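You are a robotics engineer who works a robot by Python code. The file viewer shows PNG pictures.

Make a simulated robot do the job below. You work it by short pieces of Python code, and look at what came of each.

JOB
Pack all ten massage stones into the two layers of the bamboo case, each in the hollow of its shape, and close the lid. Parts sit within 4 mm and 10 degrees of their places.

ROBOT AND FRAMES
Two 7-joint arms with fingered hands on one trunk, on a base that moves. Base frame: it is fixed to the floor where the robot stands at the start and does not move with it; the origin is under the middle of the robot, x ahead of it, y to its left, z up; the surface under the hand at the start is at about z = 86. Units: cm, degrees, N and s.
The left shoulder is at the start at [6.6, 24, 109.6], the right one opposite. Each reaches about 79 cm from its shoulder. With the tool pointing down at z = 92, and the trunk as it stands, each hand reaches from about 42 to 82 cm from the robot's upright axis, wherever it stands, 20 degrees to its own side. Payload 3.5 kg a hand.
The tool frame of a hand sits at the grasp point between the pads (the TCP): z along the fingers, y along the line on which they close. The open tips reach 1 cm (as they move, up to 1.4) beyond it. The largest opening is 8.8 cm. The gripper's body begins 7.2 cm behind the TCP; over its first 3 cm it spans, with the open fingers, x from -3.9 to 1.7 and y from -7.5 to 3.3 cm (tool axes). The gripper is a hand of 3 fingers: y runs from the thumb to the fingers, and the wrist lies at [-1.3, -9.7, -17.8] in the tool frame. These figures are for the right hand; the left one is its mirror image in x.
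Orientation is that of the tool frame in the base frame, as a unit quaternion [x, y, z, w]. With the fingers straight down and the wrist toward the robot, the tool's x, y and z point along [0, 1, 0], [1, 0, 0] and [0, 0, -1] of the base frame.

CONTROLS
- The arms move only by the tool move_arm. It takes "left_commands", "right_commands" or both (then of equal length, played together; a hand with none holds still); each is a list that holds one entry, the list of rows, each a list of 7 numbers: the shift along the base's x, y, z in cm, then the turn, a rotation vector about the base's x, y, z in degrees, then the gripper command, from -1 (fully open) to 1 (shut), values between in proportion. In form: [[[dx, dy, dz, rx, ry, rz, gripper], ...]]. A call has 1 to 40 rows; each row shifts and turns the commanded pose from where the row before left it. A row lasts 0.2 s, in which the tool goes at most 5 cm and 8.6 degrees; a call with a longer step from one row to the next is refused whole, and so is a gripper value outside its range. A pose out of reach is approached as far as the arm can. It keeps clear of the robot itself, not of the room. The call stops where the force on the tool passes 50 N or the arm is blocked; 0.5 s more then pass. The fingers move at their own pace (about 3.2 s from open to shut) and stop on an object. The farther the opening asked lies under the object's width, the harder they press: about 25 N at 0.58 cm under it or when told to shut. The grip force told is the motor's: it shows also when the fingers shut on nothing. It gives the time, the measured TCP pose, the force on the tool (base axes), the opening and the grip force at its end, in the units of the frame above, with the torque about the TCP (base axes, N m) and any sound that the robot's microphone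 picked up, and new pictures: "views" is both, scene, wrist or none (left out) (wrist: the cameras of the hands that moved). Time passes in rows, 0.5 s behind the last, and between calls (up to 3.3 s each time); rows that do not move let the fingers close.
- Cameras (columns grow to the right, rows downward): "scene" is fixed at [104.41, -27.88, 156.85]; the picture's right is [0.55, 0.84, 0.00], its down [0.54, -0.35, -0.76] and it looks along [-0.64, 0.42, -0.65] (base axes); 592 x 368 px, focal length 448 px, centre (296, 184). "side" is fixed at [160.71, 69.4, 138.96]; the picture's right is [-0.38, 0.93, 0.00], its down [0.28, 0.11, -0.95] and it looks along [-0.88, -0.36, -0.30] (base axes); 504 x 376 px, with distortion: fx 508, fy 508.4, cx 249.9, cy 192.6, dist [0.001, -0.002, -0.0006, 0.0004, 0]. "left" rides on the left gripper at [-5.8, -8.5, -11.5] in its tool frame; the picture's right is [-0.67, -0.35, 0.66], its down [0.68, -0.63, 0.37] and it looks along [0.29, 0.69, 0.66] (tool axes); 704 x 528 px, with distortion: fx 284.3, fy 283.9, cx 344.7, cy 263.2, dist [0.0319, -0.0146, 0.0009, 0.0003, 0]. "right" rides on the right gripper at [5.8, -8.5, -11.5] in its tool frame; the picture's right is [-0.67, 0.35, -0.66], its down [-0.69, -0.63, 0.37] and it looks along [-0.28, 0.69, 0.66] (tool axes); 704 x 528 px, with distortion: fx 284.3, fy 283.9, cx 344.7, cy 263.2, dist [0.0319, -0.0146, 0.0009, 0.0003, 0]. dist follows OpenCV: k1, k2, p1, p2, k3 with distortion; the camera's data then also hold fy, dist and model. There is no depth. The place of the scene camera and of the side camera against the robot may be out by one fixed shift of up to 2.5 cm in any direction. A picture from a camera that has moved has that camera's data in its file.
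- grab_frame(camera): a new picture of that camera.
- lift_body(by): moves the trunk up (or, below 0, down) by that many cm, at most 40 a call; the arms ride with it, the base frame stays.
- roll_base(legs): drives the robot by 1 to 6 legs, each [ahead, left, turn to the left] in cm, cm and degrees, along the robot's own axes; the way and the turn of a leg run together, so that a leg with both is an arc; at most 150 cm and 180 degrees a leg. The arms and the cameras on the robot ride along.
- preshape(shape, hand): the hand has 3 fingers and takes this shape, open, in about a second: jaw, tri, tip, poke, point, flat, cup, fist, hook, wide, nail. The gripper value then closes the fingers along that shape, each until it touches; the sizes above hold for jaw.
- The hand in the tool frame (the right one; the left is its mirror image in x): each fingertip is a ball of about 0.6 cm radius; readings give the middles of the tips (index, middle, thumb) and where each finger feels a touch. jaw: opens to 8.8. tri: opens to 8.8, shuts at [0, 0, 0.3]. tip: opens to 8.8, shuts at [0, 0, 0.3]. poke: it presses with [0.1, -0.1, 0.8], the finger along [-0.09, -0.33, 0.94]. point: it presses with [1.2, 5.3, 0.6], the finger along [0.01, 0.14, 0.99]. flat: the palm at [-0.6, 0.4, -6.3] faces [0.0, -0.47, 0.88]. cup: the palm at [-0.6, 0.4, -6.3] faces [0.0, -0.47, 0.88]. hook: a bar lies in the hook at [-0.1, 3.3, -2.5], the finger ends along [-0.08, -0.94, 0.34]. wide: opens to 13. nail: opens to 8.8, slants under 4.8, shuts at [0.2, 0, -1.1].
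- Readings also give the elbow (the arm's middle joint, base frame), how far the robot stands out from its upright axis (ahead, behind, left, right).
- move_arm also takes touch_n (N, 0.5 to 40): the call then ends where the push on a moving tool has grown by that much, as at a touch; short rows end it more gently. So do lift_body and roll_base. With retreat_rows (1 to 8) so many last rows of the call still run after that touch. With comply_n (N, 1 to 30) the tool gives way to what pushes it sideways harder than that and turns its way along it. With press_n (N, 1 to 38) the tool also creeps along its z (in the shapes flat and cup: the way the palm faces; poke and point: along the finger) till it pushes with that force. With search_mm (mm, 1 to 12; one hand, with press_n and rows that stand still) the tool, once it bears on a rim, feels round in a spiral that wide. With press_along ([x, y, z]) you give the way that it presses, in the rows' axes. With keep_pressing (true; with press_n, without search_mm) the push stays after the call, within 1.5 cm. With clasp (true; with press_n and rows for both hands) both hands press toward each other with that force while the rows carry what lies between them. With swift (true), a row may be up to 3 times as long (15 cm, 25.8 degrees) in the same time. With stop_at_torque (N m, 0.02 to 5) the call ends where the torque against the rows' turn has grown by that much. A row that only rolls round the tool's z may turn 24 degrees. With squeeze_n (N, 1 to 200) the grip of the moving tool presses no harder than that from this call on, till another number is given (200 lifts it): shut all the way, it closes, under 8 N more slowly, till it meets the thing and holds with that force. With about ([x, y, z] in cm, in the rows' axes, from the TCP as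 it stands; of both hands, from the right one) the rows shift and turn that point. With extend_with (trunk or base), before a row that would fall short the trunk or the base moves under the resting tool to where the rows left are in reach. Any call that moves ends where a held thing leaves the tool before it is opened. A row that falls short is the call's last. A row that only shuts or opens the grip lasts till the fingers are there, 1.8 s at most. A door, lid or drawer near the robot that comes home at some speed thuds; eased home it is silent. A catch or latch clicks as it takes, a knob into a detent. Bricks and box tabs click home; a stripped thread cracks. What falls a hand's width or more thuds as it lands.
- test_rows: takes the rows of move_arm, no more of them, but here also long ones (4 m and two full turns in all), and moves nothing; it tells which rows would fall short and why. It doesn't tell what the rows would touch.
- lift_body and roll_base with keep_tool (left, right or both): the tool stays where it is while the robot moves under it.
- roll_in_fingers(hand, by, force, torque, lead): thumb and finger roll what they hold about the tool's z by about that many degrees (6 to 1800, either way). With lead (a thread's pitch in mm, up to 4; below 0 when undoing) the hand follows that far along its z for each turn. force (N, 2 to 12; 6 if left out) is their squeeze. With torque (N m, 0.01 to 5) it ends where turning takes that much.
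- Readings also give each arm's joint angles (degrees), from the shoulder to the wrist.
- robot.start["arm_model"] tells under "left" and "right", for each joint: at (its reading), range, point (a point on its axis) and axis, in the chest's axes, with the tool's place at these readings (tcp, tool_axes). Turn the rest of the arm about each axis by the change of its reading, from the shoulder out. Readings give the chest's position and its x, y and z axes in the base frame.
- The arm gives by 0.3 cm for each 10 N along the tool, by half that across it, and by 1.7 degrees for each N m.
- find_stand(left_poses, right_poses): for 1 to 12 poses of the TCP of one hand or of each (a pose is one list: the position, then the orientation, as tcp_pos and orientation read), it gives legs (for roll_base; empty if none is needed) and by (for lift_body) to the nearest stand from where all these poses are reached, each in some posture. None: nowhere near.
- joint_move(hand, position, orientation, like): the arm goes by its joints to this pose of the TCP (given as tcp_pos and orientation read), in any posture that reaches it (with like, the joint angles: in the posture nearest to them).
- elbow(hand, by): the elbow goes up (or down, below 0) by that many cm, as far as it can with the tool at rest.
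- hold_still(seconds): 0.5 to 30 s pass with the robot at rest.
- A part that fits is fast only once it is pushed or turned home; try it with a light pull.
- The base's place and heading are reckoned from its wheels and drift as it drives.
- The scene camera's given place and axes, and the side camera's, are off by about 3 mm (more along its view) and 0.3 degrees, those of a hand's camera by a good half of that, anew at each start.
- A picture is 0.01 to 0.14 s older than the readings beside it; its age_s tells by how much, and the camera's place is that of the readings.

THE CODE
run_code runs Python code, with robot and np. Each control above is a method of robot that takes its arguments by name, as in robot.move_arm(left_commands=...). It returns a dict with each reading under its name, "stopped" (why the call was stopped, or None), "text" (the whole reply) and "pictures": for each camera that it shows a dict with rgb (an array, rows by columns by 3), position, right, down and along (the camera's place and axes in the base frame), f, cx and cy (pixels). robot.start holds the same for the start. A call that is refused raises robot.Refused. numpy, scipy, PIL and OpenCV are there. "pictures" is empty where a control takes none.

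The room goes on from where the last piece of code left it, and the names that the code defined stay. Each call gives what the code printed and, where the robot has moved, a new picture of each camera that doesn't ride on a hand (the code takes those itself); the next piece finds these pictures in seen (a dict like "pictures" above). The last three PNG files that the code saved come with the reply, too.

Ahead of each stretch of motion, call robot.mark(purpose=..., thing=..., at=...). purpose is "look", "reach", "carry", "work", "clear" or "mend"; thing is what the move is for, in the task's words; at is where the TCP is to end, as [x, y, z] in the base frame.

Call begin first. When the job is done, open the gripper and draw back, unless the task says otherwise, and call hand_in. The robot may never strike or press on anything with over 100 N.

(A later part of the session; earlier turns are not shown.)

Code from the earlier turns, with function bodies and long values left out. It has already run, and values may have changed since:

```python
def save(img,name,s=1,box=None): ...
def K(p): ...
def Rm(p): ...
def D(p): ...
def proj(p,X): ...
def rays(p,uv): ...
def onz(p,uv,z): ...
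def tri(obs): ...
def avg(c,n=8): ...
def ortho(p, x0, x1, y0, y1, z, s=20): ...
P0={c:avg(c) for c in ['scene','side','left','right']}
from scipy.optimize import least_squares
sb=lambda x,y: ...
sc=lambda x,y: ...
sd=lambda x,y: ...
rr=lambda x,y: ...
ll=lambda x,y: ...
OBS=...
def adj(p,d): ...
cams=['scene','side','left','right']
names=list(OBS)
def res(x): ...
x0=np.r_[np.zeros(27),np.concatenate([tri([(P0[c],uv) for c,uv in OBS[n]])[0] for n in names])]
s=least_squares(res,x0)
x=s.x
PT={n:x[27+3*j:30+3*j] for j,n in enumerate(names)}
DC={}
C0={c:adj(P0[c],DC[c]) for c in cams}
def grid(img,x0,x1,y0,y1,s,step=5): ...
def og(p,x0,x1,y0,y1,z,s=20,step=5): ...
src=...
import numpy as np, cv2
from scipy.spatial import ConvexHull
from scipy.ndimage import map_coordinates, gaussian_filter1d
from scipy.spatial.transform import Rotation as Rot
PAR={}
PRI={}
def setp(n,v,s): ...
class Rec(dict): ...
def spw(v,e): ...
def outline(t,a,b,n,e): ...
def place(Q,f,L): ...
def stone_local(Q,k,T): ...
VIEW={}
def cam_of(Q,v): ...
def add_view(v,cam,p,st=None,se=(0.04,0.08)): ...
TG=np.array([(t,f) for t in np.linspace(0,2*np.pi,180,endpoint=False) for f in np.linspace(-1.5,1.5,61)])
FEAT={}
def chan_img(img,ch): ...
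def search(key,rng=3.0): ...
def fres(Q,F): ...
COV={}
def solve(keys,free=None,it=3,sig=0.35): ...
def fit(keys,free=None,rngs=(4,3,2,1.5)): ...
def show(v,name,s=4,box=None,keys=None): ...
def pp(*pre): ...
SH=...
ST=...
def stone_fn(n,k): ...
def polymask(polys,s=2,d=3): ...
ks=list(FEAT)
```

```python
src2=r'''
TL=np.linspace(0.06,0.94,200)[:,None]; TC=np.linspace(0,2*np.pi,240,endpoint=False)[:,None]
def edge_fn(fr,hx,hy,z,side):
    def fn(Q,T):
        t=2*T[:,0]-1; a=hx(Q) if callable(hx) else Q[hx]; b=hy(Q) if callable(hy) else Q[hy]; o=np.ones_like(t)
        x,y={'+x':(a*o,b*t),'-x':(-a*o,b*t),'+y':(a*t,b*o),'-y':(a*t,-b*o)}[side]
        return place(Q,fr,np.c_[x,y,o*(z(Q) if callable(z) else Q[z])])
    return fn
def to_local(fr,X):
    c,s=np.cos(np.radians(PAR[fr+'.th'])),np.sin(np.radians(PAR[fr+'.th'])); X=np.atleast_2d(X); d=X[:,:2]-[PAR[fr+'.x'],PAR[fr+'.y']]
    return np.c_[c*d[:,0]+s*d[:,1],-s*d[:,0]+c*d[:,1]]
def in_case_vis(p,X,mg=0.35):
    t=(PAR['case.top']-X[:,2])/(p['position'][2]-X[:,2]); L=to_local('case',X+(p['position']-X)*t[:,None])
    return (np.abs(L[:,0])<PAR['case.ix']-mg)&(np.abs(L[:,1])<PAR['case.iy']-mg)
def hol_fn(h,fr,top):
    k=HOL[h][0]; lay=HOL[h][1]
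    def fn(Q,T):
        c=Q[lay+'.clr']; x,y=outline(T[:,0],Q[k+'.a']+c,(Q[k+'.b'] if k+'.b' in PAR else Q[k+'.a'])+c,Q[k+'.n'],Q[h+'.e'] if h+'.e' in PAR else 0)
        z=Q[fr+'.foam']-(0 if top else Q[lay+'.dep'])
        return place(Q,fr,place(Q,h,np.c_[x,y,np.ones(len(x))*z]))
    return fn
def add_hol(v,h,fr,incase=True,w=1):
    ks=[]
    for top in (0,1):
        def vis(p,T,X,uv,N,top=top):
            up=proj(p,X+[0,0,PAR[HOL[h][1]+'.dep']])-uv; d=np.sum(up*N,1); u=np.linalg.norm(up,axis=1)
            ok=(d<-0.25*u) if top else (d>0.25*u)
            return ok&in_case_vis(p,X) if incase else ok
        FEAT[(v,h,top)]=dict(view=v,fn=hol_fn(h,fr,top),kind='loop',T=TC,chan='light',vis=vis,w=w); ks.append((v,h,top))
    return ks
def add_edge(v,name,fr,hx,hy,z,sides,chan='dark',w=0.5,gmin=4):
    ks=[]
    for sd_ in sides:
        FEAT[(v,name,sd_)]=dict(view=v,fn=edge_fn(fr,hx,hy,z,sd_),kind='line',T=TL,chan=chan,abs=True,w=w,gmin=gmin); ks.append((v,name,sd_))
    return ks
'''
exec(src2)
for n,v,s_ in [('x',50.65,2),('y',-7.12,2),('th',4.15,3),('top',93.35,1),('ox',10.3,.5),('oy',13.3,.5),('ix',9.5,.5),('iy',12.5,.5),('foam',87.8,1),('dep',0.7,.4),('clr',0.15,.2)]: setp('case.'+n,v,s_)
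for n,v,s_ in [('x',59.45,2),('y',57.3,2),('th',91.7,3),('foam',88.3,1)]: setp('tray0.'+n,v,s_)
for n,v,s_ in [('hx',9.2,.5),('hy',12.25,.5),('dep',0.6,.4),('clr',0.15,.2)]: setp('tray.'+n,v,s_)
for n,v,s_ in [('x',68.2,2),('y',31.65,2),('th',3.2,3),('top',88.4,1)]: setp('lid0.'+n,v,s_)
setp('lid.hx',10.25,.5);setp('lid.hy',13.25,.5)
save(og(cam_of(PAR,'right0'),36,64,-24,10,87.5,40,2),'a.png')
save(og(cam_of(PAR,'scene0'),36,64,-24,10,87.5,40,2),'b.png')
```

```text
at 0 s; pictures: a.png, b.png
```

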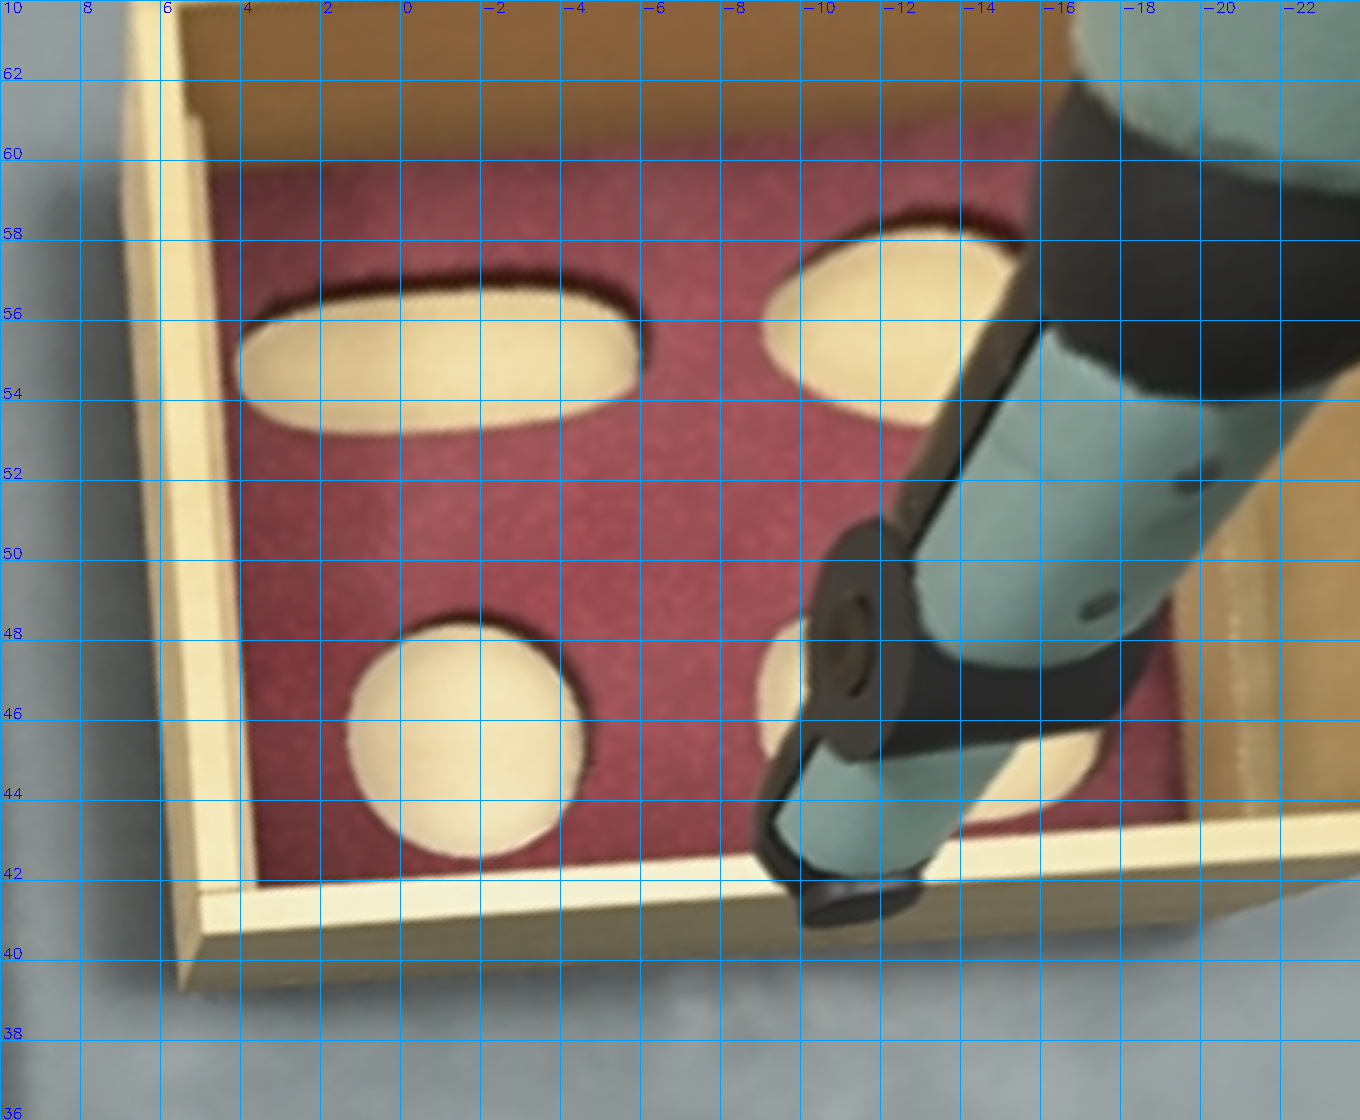

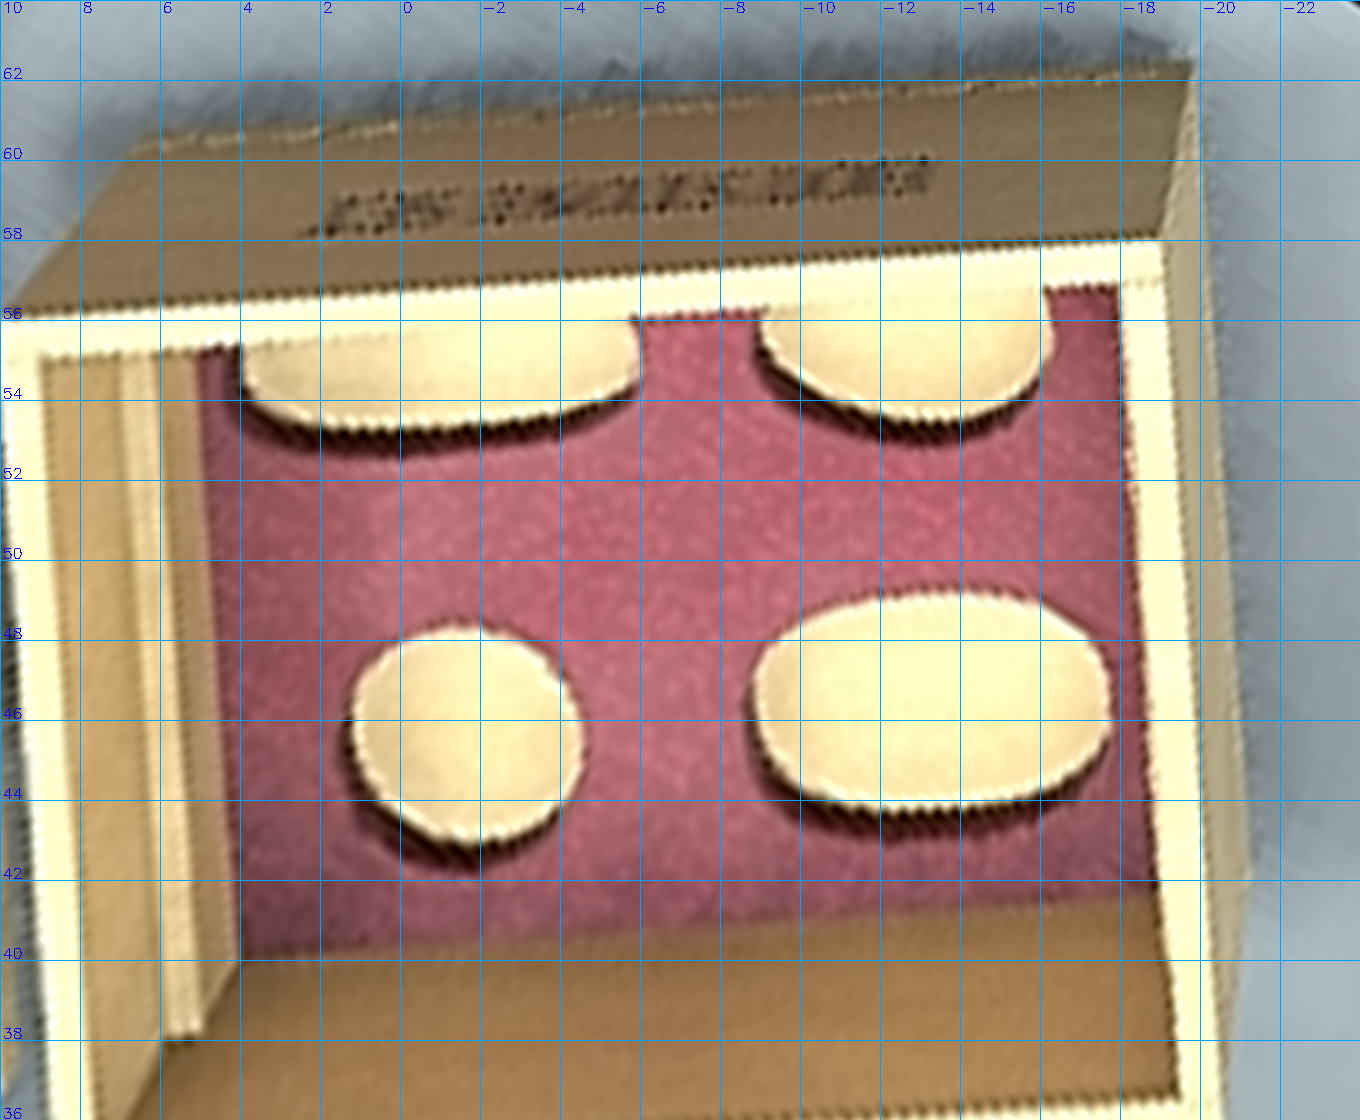

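```python
HOL={'hRound':('round','case',45.5,-1.65),'hBig':('big','case',46.4,-13.3),'hLong':('long','case',54.95,-0.95),'hEgg':('egg','case',55.8,-12.65)}
for h,(k,l,X,Y) in HOL.items():
    L=to_local('case',[X,Y,0])[0]; setp(h+'.x',L[0],1); setp(h+'.y',L[1],1); setp(h+'.th',90,0 if k=='round' else 5)
setp('hEgg.e',0.2,0.1)
for h,k,X,Y in [('hOv1','oval',51.3,52.2),('hWh1','white',59.6,52.4),('hGr1','green',67.8,52.6),('hGr2','green',51.1,62.2),('hWh2','white',59.3,62.4),('hOv2','oval',67.5,62.6)]:
    HOL[h]=(k,'tray',X,Y); L=to_local('tray0',[X,Y,0])[0]; setp(h+'.x',L[0],1); setp(h+'.y',L[1],1); setp(h+'.th',90,0 if k=='white' else 5)
k2=[]
for h in ['hRound','hBig','hLong','hEgg']:
    for v in ['scene0','right0']: k2+=add_hol(v,h,'case')
for h in ['hOv1','hWh1','hGr1','hGr2','hWh2','hOv2']:
    for v in ['scene0','left0','side0']: k2+=add_hol(v,h,'tray0',False,0.4 if v=='side0' else 1)
A4=['+x','-x','+y','-y']
k2+=add_edge('scene0','caseO','case','case.ox','case.oy','case.top',A4)
k2+=add_edge('scene0','caseI','case','case.ix','case.iy','case.top',['-x','+y','-y'])
k2+=add_edge('right0','caseO','case','case.ox','case.oy','case.top',['+x','-x','-y'])
k2+=add_edge('right0','caseI','case','case.ix','case.iy','case.top',['+x','-x','-y'])
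k2+=add_edge('side0','caseO','case','case.ox','case.oy','case.top',['-x','-y'],w=.2)
k2+=add_edge('scene0','tray','tray0','tray.hx','tray.hy','tray0.foam',['+x','+y'])
k2+=add_edge('left0','tray','tray0','tray.hx','tray.hy','tray0.foam',['+x','-y'])
k2+=add_edge('side0','tray','tray0','tray.hx','tray.hy','tray0.foam',['+x','-x','+y'],w=.2)
k2+=add_edge('scene0','trayB','tray0','tray.hx','tray.hy','board.z',['-x','-y'])
k2+=add_edge('left0','trayB','tray0','tray.hx','tray.hy','board.z',['-x','+y'])
kk=[k for k in k2 if k[1]!='trayB']
print(fit(kk,lambda n:n.split('.')[0] in list(HOL)+['case','tray','tray0']))
for k in k2: search(k,2)
KEYS=ks+kk
print(fit(KEYS,None,(2,1.5)))
pp('sh',*cams,'board','st',*SH,*ST,'case','tray','tray0',*HOL)
show('left0','a.png',8,(270,220,420,440)); show('scene0','b.png',10,(420,130,570,225)); show('right0','c.png',6,(140,220,390,480))
```

```text
0.10468579713630048
0.09863248145498468
sh 0=0.20(0.46) 1=0.07(0.32) 2=-1.10(0.30)
scene d0=0.06(0.28) d1=-0.09(0.23) d2=-0.11(0.33) d3=0.14(0.06) d4=-0.31(0.10) d5=0.38(0.07) bias=-0.09(0.04)
side d0=-0.06(0.26) d1=0.13(0.24) d2=0.17(0.37) d3=-0.21(0.07) d4=0.04(0.12) d5=-0.08(0.06) bias=-0.10(0.05)
left d0=-0.05(0.13) d1=0.03(0.13) d2=-0.14(0.17) d3=0.03(0.11) d4=-0.02(0.10) d5=0.11(0.10) bias=-0.18(0.08)
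right d0=-0.00(0.14) d1=0.02(0.13) d2=0.15(0.17) d3=-0.00(0.11) d4=0.10(0.11) d5=-0.20(0.10) bias=-0.05(0.07)
board z=87.19(0.20)
st m=3.89(0.75) m2=3.53(0.25)
big a=4.36(0.02) h=1.34(0.05) n=2.51(0.04) e=0.01(0.01) b=2.85(0.02)
long a=4.98(0.03) h=1.32(0.05) n=2.75(0.06) e=-0.00(0.01) b=1.79(0.02)
egg a=3.59(0.03) h=1.33(0.05) n=1.96(0.03) e=0.22(0.02) b=2.49(0.02)
round a=2.88(0.01) h=1.32(0.05) n=2.00(0.00) e=0.00(0.00)
oval a=2.78(0.02) h=1.01(0.04) n=2.31(0.04) e=-0.00(0.01) b=1.97(0.01)
white a=2.12(0.01) h=1.07(0.06) n=2.00(0.00) e=0.00(0.00)
green a=1.95(0.01) h=1.02(0.04) n=2.39(0.05) e=0.00(0.01) b=1.25(0.01)
sBig x=48.52(0.17) y=30.54(0.14) th=111.90(0.35)
sLong x=45.03(0.17) y=42.77(0.15) th=150.89(0.23)
sEgg x=39.61(0.17) y=60.37(0.20) th=77.76(0.59)
sRound x=45.11(0.16) y=16.54(0.13) th=0.00(0.00)
sOvA x=52.18(0.18) y=16.73(0.14) th=72.54(0.60)
sOvB x=39.91(0.17) y=51.57(0.17) th=121.31(0.94)
sWhA x=38.63(0.16) y=17.45(0.13) th=0.00(0.00)
sWhB x=38.76(0.16) y=35.06(0.14) th=0.00(0.00)
sGrA x=38.87(0.16) y=26.57(0.13) th=160.39(0.58)
sGrB x=36.83(0.16) y=45.18(0.16) th=97.08(0.70)
case x=50.75(0.18) y=-7.24(0.17) th=4.08(0.11) top=93.26(0.18) ox=10.40(0.04) oy=13.41(0.05) ix=9.52(0.04) iy=12.47(0.05) foam=87.83(0.20) dep=0.82(0.05) clr=0.16(0.02)
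tray hx=9.36(0.04) hy=12.33(0.31) dep=0.59(0.03) clr=0.16(0.02)
tray0 x=59.46(0.36) y=57.42(0.19) th=91.45(0.18) foam=88.25(0.19)
hRound x=-4.76(0.02) y=5.84(0.03) th=90.00(0.00)
hBig x=-4.76(0.03) y=-5.87(0.03) th=89.86(0.59)
hLong x=4.77(0.02) y=5.84(0.03) th=90.00(0.21)
hEgg x=4.75(0.03) y=-5.87(0.04) th=90.30(0.77) e=0.21(0.02)
hOv1 x=-5.36(0.04) y=8.17(0.31) th=90.22(0.99)
hWh1 x=-5.34(0.04) y=-0.05(0.31) th=90.00(0.00)
hGr1 x=-5.30(0.05) y=-8.26(0.32) th=90.22(2.16)
hGr2 x=5.27(0.05) y=8.16(0.31) th=90.05(2.20)
hWh2 x=5.32(0.05) y=-0.03(0.31) th=90.00(0.00)
hOv2 x=5.31(0.05) y=-8.23(0.32) th=91.29(1.66)
at 0 s; pictures: a.png, b.png, c.png
```

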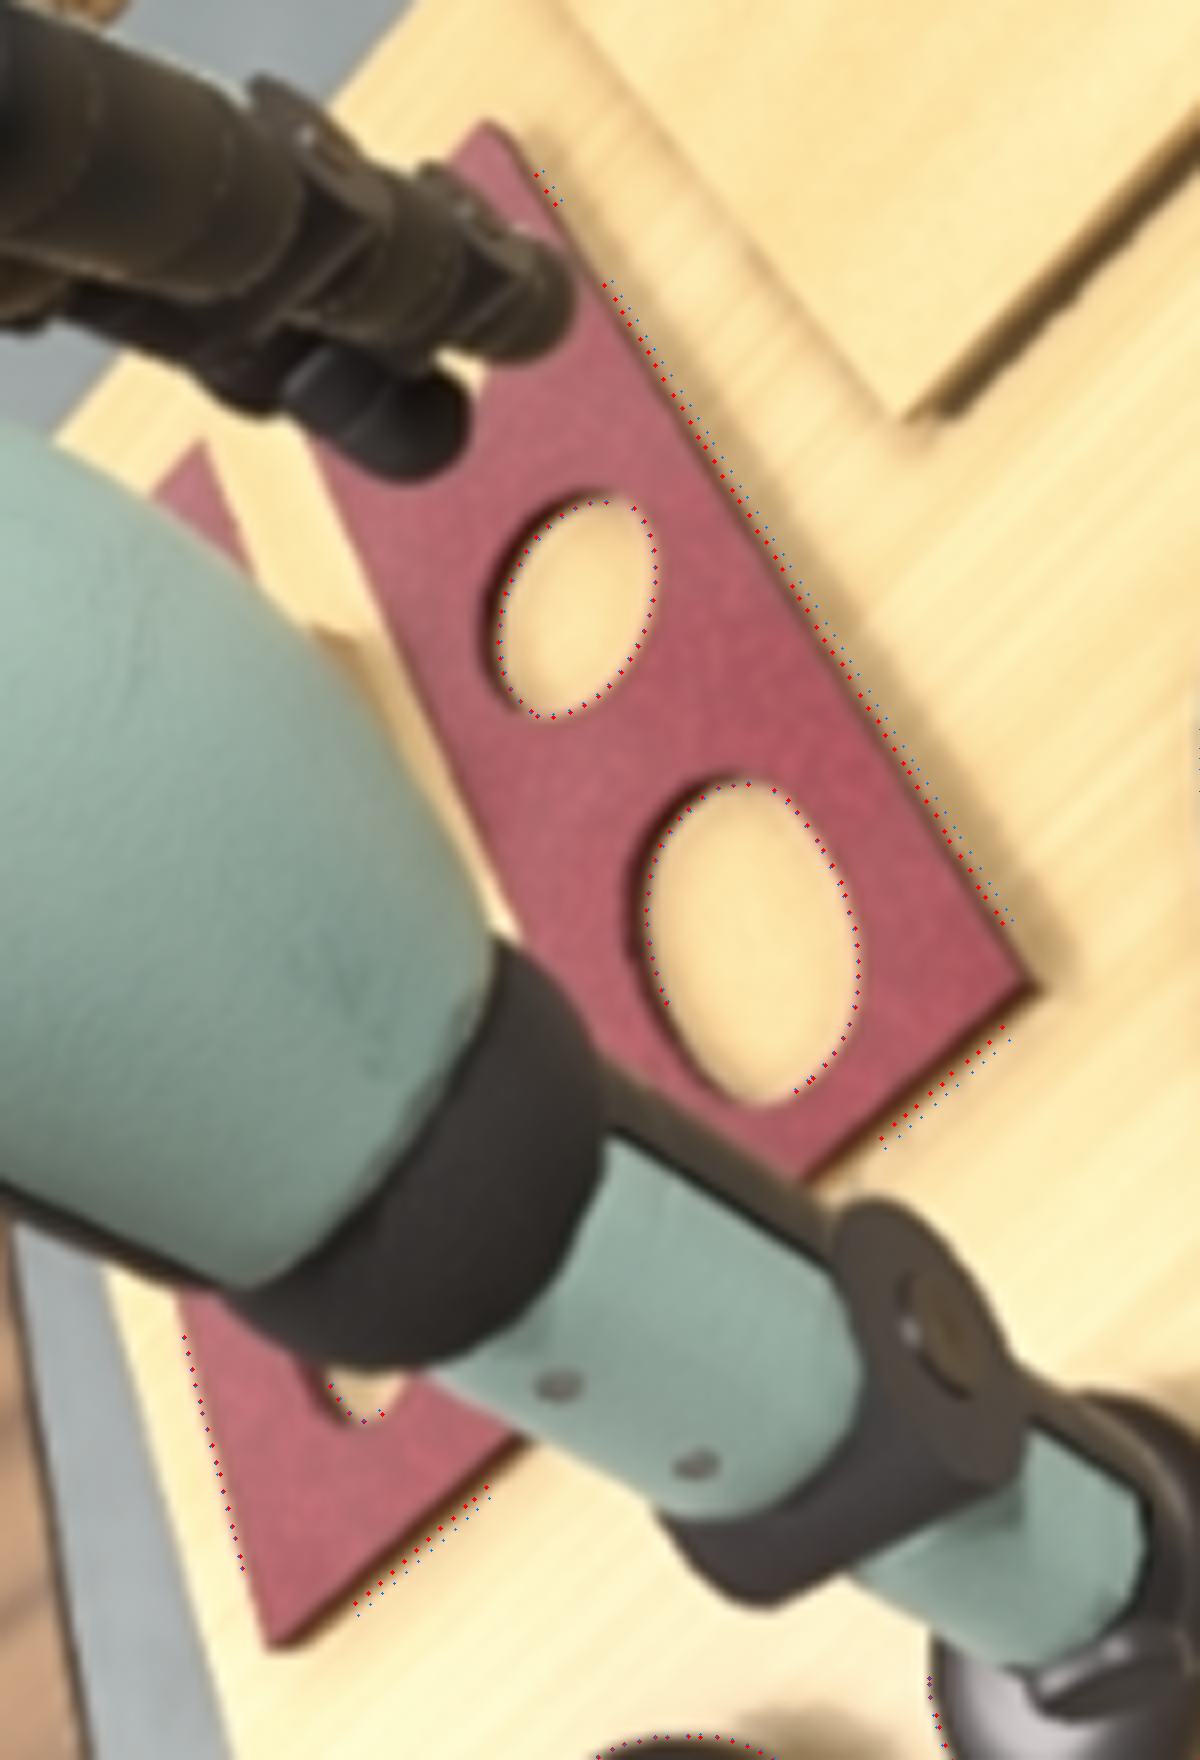

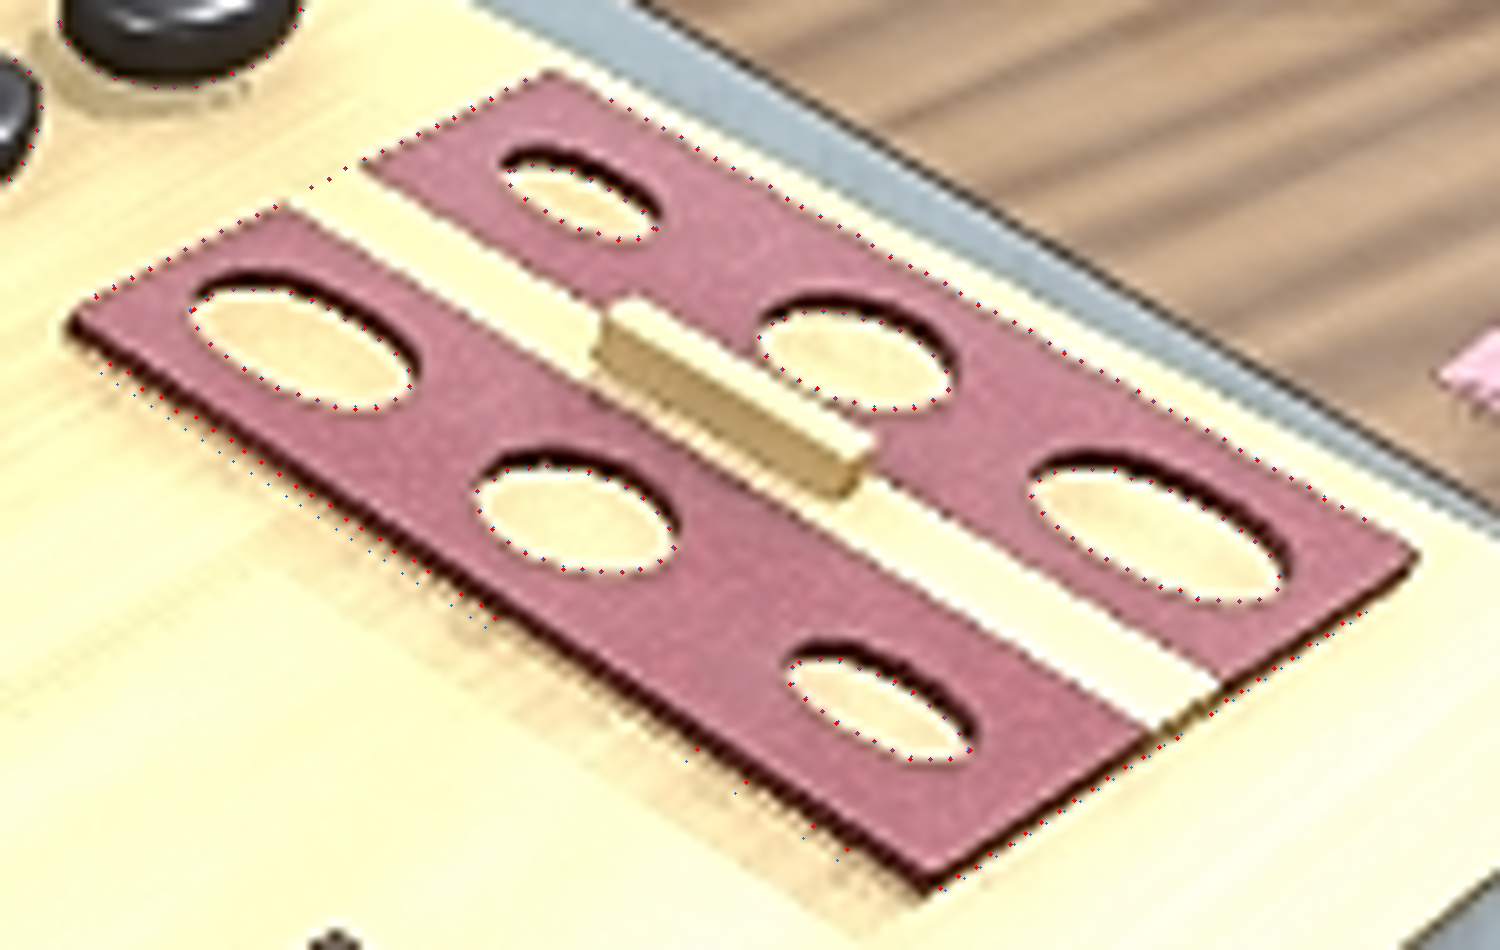

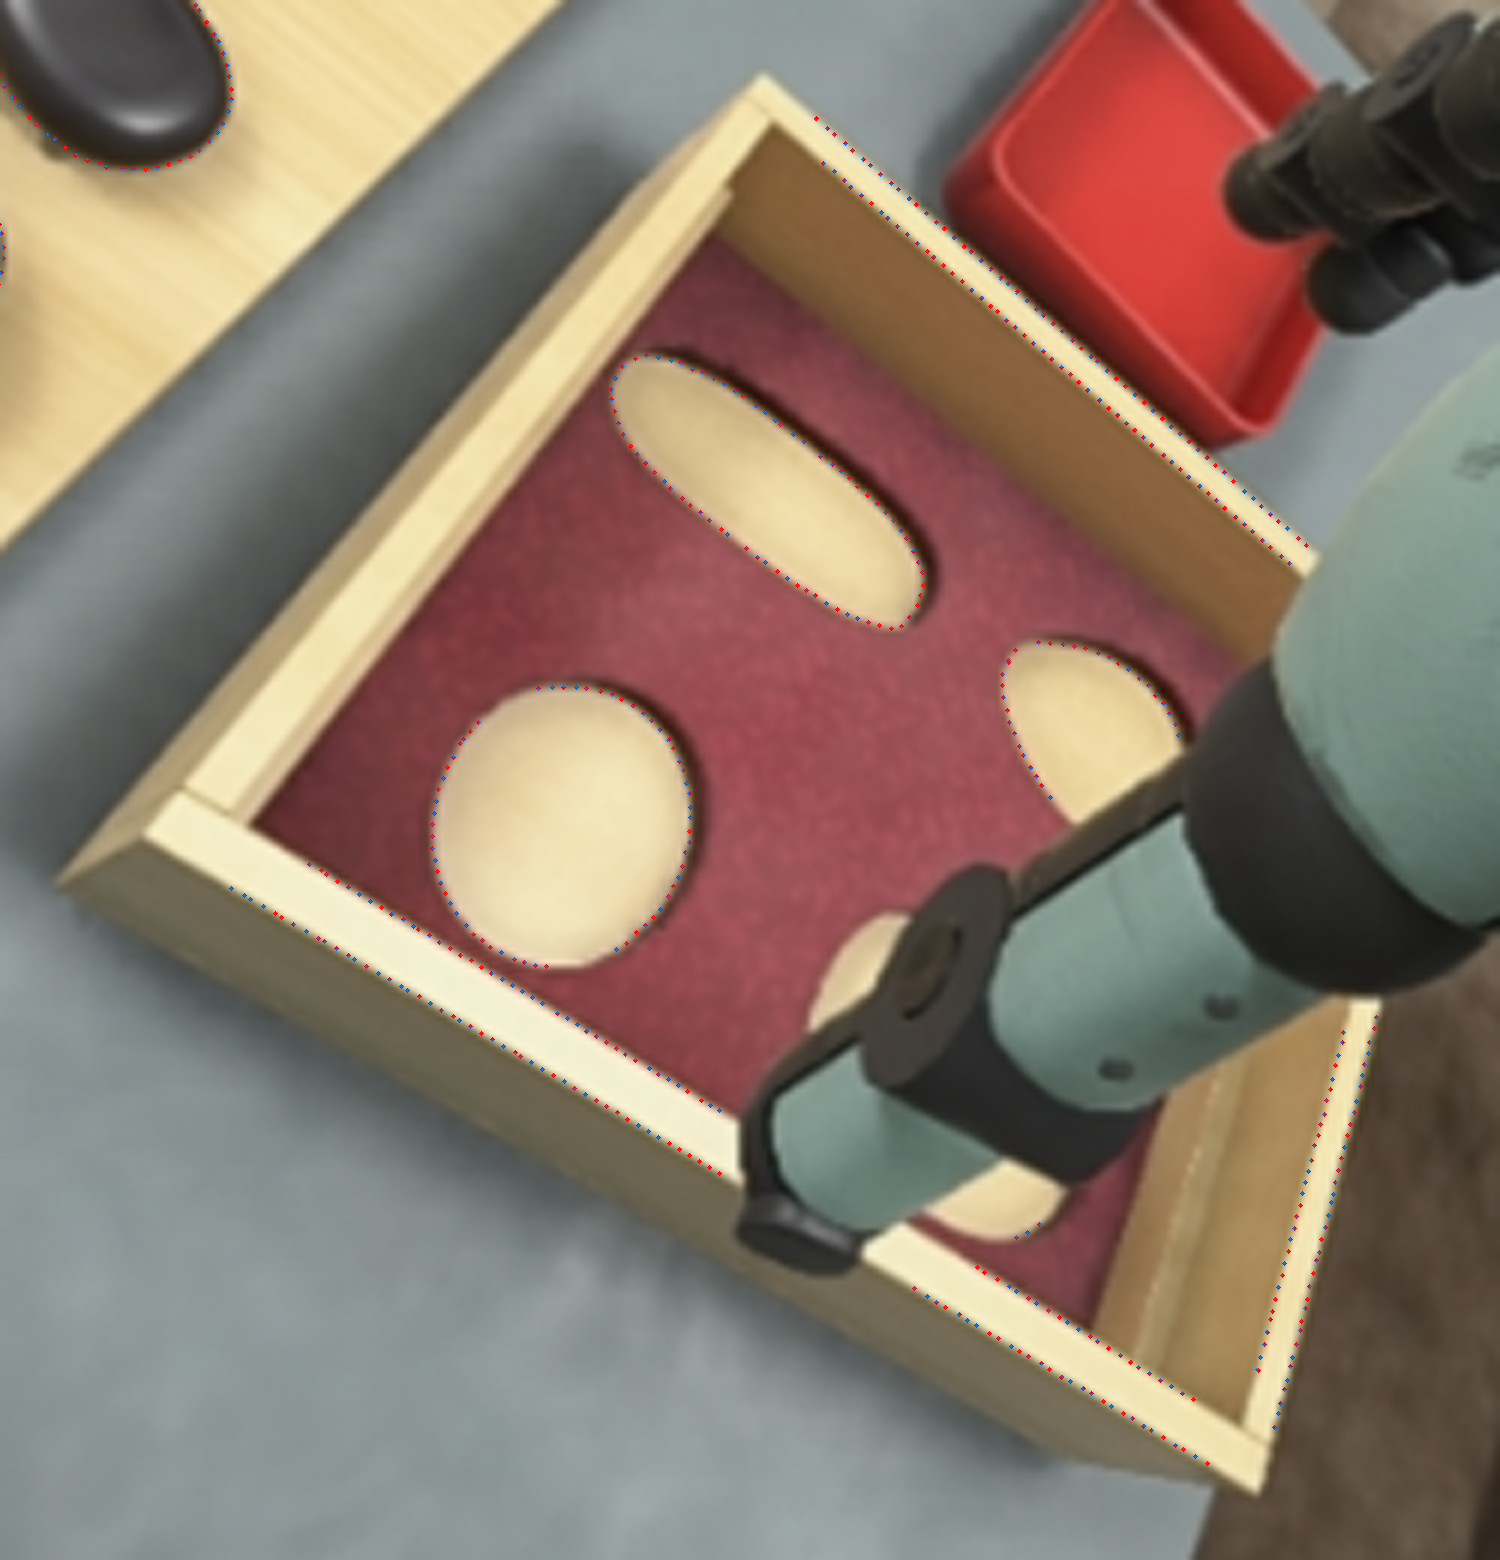

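```python
src3=r'''
R0=Rot.from_matrix(np.array([[0,1,0],[1,0,0],[0,0,-1.]]).T)
def Ry(yaw): return Rot.from_euler('z',yaw,degrees=True)*R0
def gw(w): return float(np.clip(1-2*w/8.8,-1,1))
def pose(h): return np.array(S[h+'_tcp_pos'],float),Rot.from_quat(S[h+'_orientation'])
def yaw_of(R):
    e=(R*R0.inv()).as_euler('ZYX',degrees=True); return e
def blend(W,r):
    W=[np.array(w,float) for w in W]; out=[W[0]]
    for i in range(1,len(W)-1):
        ri=r[i-1] if hasattr(r,'__len__') else r
        ra,rb=ri if hasattr(ri,'__len__') else (ri,ri)
        a=W[i-1]-W[i]; b=W[i+1]-W[i]; la,lb=np.linalg.norm(a),np.linalg.norm(b)
        p=W[i]+a/la*min(ra,la*(1 if i==1 else .5)); q=W[i]+b/lb*min(rb,lb*(1 if i==len(W)-2 else .5))
        for t in np.linspace(0,1,25): out.append((1-t)**2*p+2*t*(1-t)*W[i]+t*t*q)
    out.append(W[-1]); out=np.array(out)
    L=np.r_[0,np.cumsum(np.linalg.norm(np.diff(out,axis=0),axis=1))]+np.arange(len(out))*1e-9
    s=np.linspace(0,L[-1],600)
    return np.c_[[np.interp(s,L,out[:,i]) for i in range(3)]].T,s
def plan(p0,Ra,W,Rb,g,r=4,rot=(0,0),v=19,w=36,acc=35,g0=None,gs=0):
    X,s=blend([p0]+list(W),r); Lt=s[-1]
    rv=(Rb*Ra.inv()).as_rotvec(degrees=True); ang=np.linalg.norm(rv)
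    u=np.clip((s-rot[0])/max(Lt-rot[0]-rot[1],1e-6),0,1); u=0.5*u+0.5*(3*u*u-2*u**3)
    dq=np.maximum(np.diff(s),np.diff(u)*ang*v/w); q=np.r_[0,np.cumsum(dq)]
    qm=(q[1:]+q[:-1])/2
    d=np.diff(X,axis=0)/dq[:,None]; kap=np.linalg.norm(np.gradient(gaussian_filter1d(d,8,axis=0),qm,axis=0),axis=1)
    vm=np.minimum(v,np.sqrt(1.6*acc/np.maximum(kap,1e-6)))
    vm=np.minimum(vm,np.sqrt(2*acc*qm)); vm=np.minimum(vm,np.sqrt(2*0.7*acc*(q[-1]-qm)))
    for i in range(1,len(vm)): vm[i]=min(vm[i],np.sqrt(vm[i-1]**2+2*acc*dq[i]))
    for i in range(len(vm)-2,-1,-1): vm[i]=min(vm[i],np.sqrt(vm[i+1]**2+2*acc*dq[i]))
    t=np.r_[0,np.cumsum(dq/vm)]; n=max(1,int(np.ceil(t[-1]/0.2))); tt=np.linspace(0,t[-1],n+1)
    Xr=np.c_[[np.interp(tt,t,X[:,i]) for i in range(3)]].T; ur=np.interp(tt,t,u); sr=np.interp(tt,t,s)
    return [[*map(float,Xr[i+1]-Xr[i]),*map(float,rv*(ur[i+1]-ur[i])),float(g if (g0 is None or sr[i]>=gs) else g0)] for i in range(n)]
def rep(h):
    p,R=pose(h)
    print(h,'t=%.1f'%S['time_s'],'pos',p,'ypr',yaw_of(R),'F',S[h+'_force'],'T',S[h+'_torque'],'w',S[h+'_gripper_width'],'grip',S[h+'_finger_force'],'stop',S['stopped'])
    print('   tips',S[h+'_fingertips'],'q',S[h+'_joint angles'],{k:v for k,v in S.items() if k not in robot.start and k!='pictures'})
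def mv(h,rows,**kw):
    global S
    S=robot.move_arm(**{h+'_commands':[rows]},**kw); rep(h); return S
def test(h,rows): 
    t=robot.test_rows(**{h+'_commands':[rows]})['text']; print(t); return t
def long_rows(h,seq,g=0):
    p,R=pose(h); rows=[]
    for X,y in seq:
        Rn=Ry(y); rows.append([*map(float,np.array(X)-p),*map(float,(Rn*R.inv()).as_rotvec(degrees=True)),g]); p=np.array(X,float);R=Rn
    return rows
def hol_xy(h,fr): return place(PAR,fr,np.array([[PAR[h+'.x'],PAR[h+'.y'],0]]))[0,:2]
def sxy(n): return np.array([PAR[n+'.x'],PAR[n+'.y']])
'''
exec(src3); S=robot.start
for h in ['hRound','hBig','hLong','hEgg']: print(h,hol_xy(h,'case'))
def pp_seq(a,ya,b,yb,zb=89): return [((*a,98),ya),((*a,89),ya),((*a,98),ya),((*b,98),yb),((*b,zb),yb),((*b,98),yb)]
test('right',long_rows('right',pp_seq(sxy('sRound'),49,hol_xy('hRound','case'),49)+[((40,-40,106),0)]))
seq=pp_seq(sxy('sBig'),22,hol_xy('hBig','case'),4)+pp_seq(sxy('sLong'),61,hol_xy('hLong','case'),4)
test('left',long_rows('left',seq))
L=[[*sxy('sEgg'),89,-12],[*sxy('sGrB'),89,7],[*sxy('sGrA'),89,70],[*sxy('sLong'),89,61],[*sxy('sOvA'),89,-17],[59.5,57.4,90,91.5],[68.2,31.6,90,3],[*hol_xy('hBig','case'),89,4],[*hol_xy('hBig','case'),98,4],[46,-15.8,98,4],[56.6,-15,92,4],[*hol_xy('hEgg','case'),89,4]]
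print(robot.find_stand(left_poses=[[*map(float,l[:3]),*map(float,Ry(l[3]).as_quat())] for l in L]))
```

```text
hRound [45.59 -1.76]
hBig [ 46.42 -13.44]
hLong [55.09 -1.07]
hEgg [ 55.91 -12.76]
every row is in reach
right fingertips at the last pose, as now bent (base frame): [[44.8, -39.4, 106.0], [44.9, -40.8, 105.9], [34.9, -40.0, 106.1]]
left hand would fall short: row 4, 5, 6, 7, 10, 11, 12 (row 4: the arm would meet the other arm; short by 21.5 cm and 9.0 degrees; the last pose is in reach with the trunk moved by 5.0 cm; with extend_with the robot looks for a place from which the rows are in reach)
left fingertips at the last pose, as now bent (base frame): [[59.9, -1.4, 98.0], [59.9, 0.0, 97.9], [50.0, -1.6, 98.1]]
{'stopped': None, 'text': 'legs: [[-7.5, 7.5, 0.0], [0.0, 0.0, -60.0]]\nby: 10.0', 'legs': [[-7.5, 7.5, 0.0], [0.0, 0.0, -60.0]], 'by': 10.0, 'pictures': {}}
at 0 s; pictures: scene, side
```

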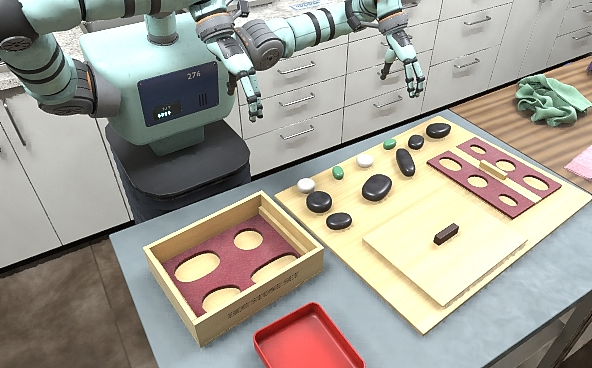

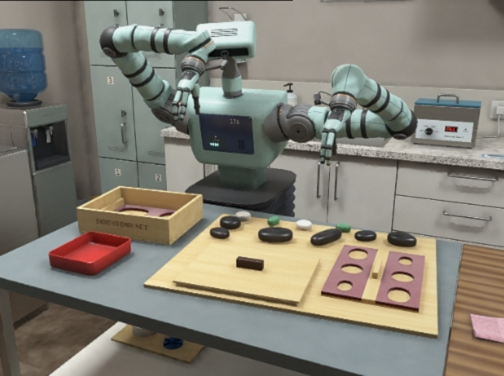

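```python
AM=robot.start['arm_model']
def fk(h,q,full=False):
    m=AM[h]; R=np.eye(3); t=np.zeros(3); pts=[]
    for i in range(7):
        a=np.array(m['axis'][i]); p=np.array(m['point'][i]); pts.append(R@p+t)
        Ri=Rot.from_rotvec(a*np.radians(q[i]-m['at'][i])).as_matrix()
        t=t+R@(p-Ri@p); R=R@Ri
    o=(R@np.array(m['tcp'])+t, R@np.array(m['tool_axes']).T)
    return o+(pts,) if full else o
def chest(st=None,dz=0):
    st=st or S; return np.array(st['chest position'])+[0,0,dz],np.array(st['chest axes']).T
def ik(h,X,yaw,q0=None,ch=None,tries=6):
    cp,cR=ch or chest(); Xc=cR.T@(np.array(X)-cp); Rc=cR.T@Ry(yaw).as_matrix()
    rg=np.array(AM[h]['range']); mid=rg.mean(1); hw=(rg[:,1]-rg[:,0])/2
    def f(q):
        p,R=fk(h,q); return np.r_[p-Xc,Rot.from_matrix(R@Rc.T).as_rotvec(degrees=True)*.5,0.1*((q-mid)/hw)**3]
    best=None; rs=np.random.RandomState(0)
    for k in range(tries):
        q=np.array(q0 if q0 is not None else S[h+'_joint angles'])+(rs.randn(7)*35 if k else 0)
        s=least_squares(f,np.clip(q,rg[:,0]+3,rg[:,1]-3),bounds=(rg[:,0]+2,rg[:,1]-2),max_nfev=60)
        if best is None or s.cost<best.cost: best=s
        if np.linalg.norm(s.fun[:6])<0.05: break
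    return best.x,np.linalg.norm(best.fun[:6]),cR@fk(h,best.x,True)[2][3]+cp
for l in L:
    q,e,el=ik('left',l[:3],l[3]); 
    print(np.array(l),q.round(0),'err %.2f'%e,el, robot.find_stand(left_poses=[[*map(float,l[:3]),*map(float,Ry(l[3]).as_quat())]])['text'].replace('\n',' '))
```

```text
[ 39.61  60.37  89.   -12.  ] [ -4.  64.  39.  88. 110. -93.  -2.] err 0.00 [ 5.54 52.08 98.14] legs: [] by: 0.0
[36.83 45.18 89.    7.  ] [-19.  65.  36. 131.  85. -86.  52.] err 0.00 [ 0.01 51.91 99.73] legs: [] by: 0.0
[38.87 26.57 89.   70.  ] [-44. 145.  47. 129. 111. -91. 170.] err 4.20 [ 24.52  41.55 126.11] legs: [] by: -10.0
[45.03 42.77 89.   61.  ] [  41.   90.  -35.  123.   90. -115.  145.] err 0.00 [ 17.12  52.88 110.52] legs: [] by: 0.0
[ 52.18  16.73  89.   -17.  ] [ 61.  62. -46. 119.  77. -88.  76.] err 0.00 [ 28.83  45.33 103.07] legs: [] by: 0.0
[59.5 57.4 90.  91.5] [  70.   65.  -47.   53.   80. -114.  128.] err 0.00 [ 29.86  45.35 107.09] legs: [[0.0, 7.5, 0.0], [0.0, 0.0, -15.0]] by: -10.0
[68.2 31.6 90.   3. ] [ 69.  57. -43.  74.  78. -78.  54.] err 0.00 [ 31.83  42.61 104.43] legs: [[0.0, 0.0, -15.0]] by: 0.0
[ 46.42 -13.44  89.     4.  ] [-64. 145.  82. 134.  74. -60. 122.] err 25.26 [ 26.7   42.24 121.82] legs: [] by: 0.0
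[ 46.42 -13.44  98.     4.  ] [-60. 145.  90. 131.  86. -66. 118.] err 23.24 [ 26.24  41.79 123.35] legs: [] by: 0.0
[ 46.  -15.8  98.    4. ] [-59. 145.  90. 132.  86. -64. 119.] err 25.15 [ 26.17  41.73 123.56] legs: [[0.0, -7.5, 0.0]] by: 0.0
[ 56.6 -15.   92.    4. ] [-64. 145.  83. 124.  74. -54. 112.] err 28.37 [ 26.69  42.22 121.87] legs: [[0.0, -15.0, 0.0]] by: 0.0
[ 55.91 -12.76  89.     4.  ] [-64. 145.  80. 125.  71. -53. 114.] err 27.13 [ 26.71  42.29 121.71] legs: [[0.0, -15.0, 0.0]] by: 0.0
at 0 s; pictures: scene, side
```

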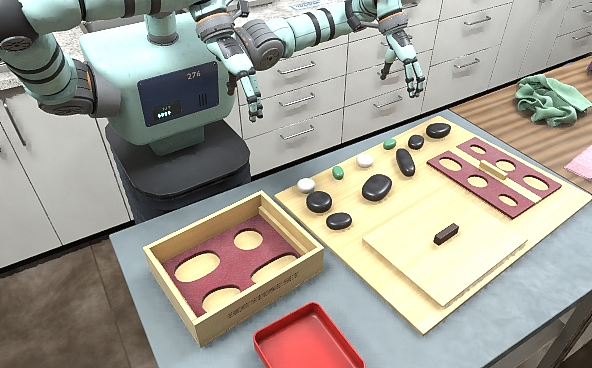

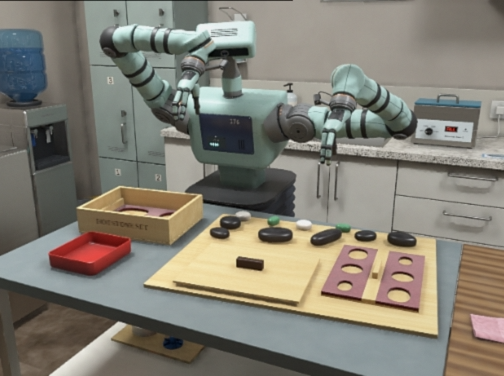

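```python
h='right'; a=sxy('sRound')
robot.mark(purpose='reach',thing='round black massage stone',at=[float(a[0]),float(a[1]),89.2])
p,R=pose(h)
rows=plan(p,R,[(*a,102),(*a,93.5)],Ry(49),gw(7.4),r=[(10,7)],rot=(0,3))
mv(h,rows)
NV=[0]
def snap(c,n=4):
    NV[0]+=1; v='%s%d'%(c,NV[0]); add_view(v,c,avg(c,n),S); return v
v=snap('right'); print(v)
save(VIEW[v]['p']['rgb'],'a.png',2)
print(S['chest position'],S['chest axes'],S['robot x, y, heading'])
```

```text
right t=3.4 pos [45.02 16.53 93.81] ypr [49.14  0.11 -0.04] F [0.0, 0.0, 0.5] T [0.01, -0.03, -0.03] w 7.57 grip 0.0 stop None
   tips [[0.49, 4.36, 0.28], [-0.91, 4.28, 0.27], [0.01, -4.37, 0.26]] q [112.9, 23.2, -85.8, 96.2, -128.0, 63.3, -137.9] {"right joints allow a turn about the tool's z of": [60.0, -20.0]}
right1
[3.16, 0.21, 110.05] [[0.9799, -0.0004, -0.1997], [0.0, 1.0, -0.002], [0.1997, 0.0019, 0.9799]] [0.06, 0.44, 0.1]
at 3 s; pictures: scene, side, a.png
```

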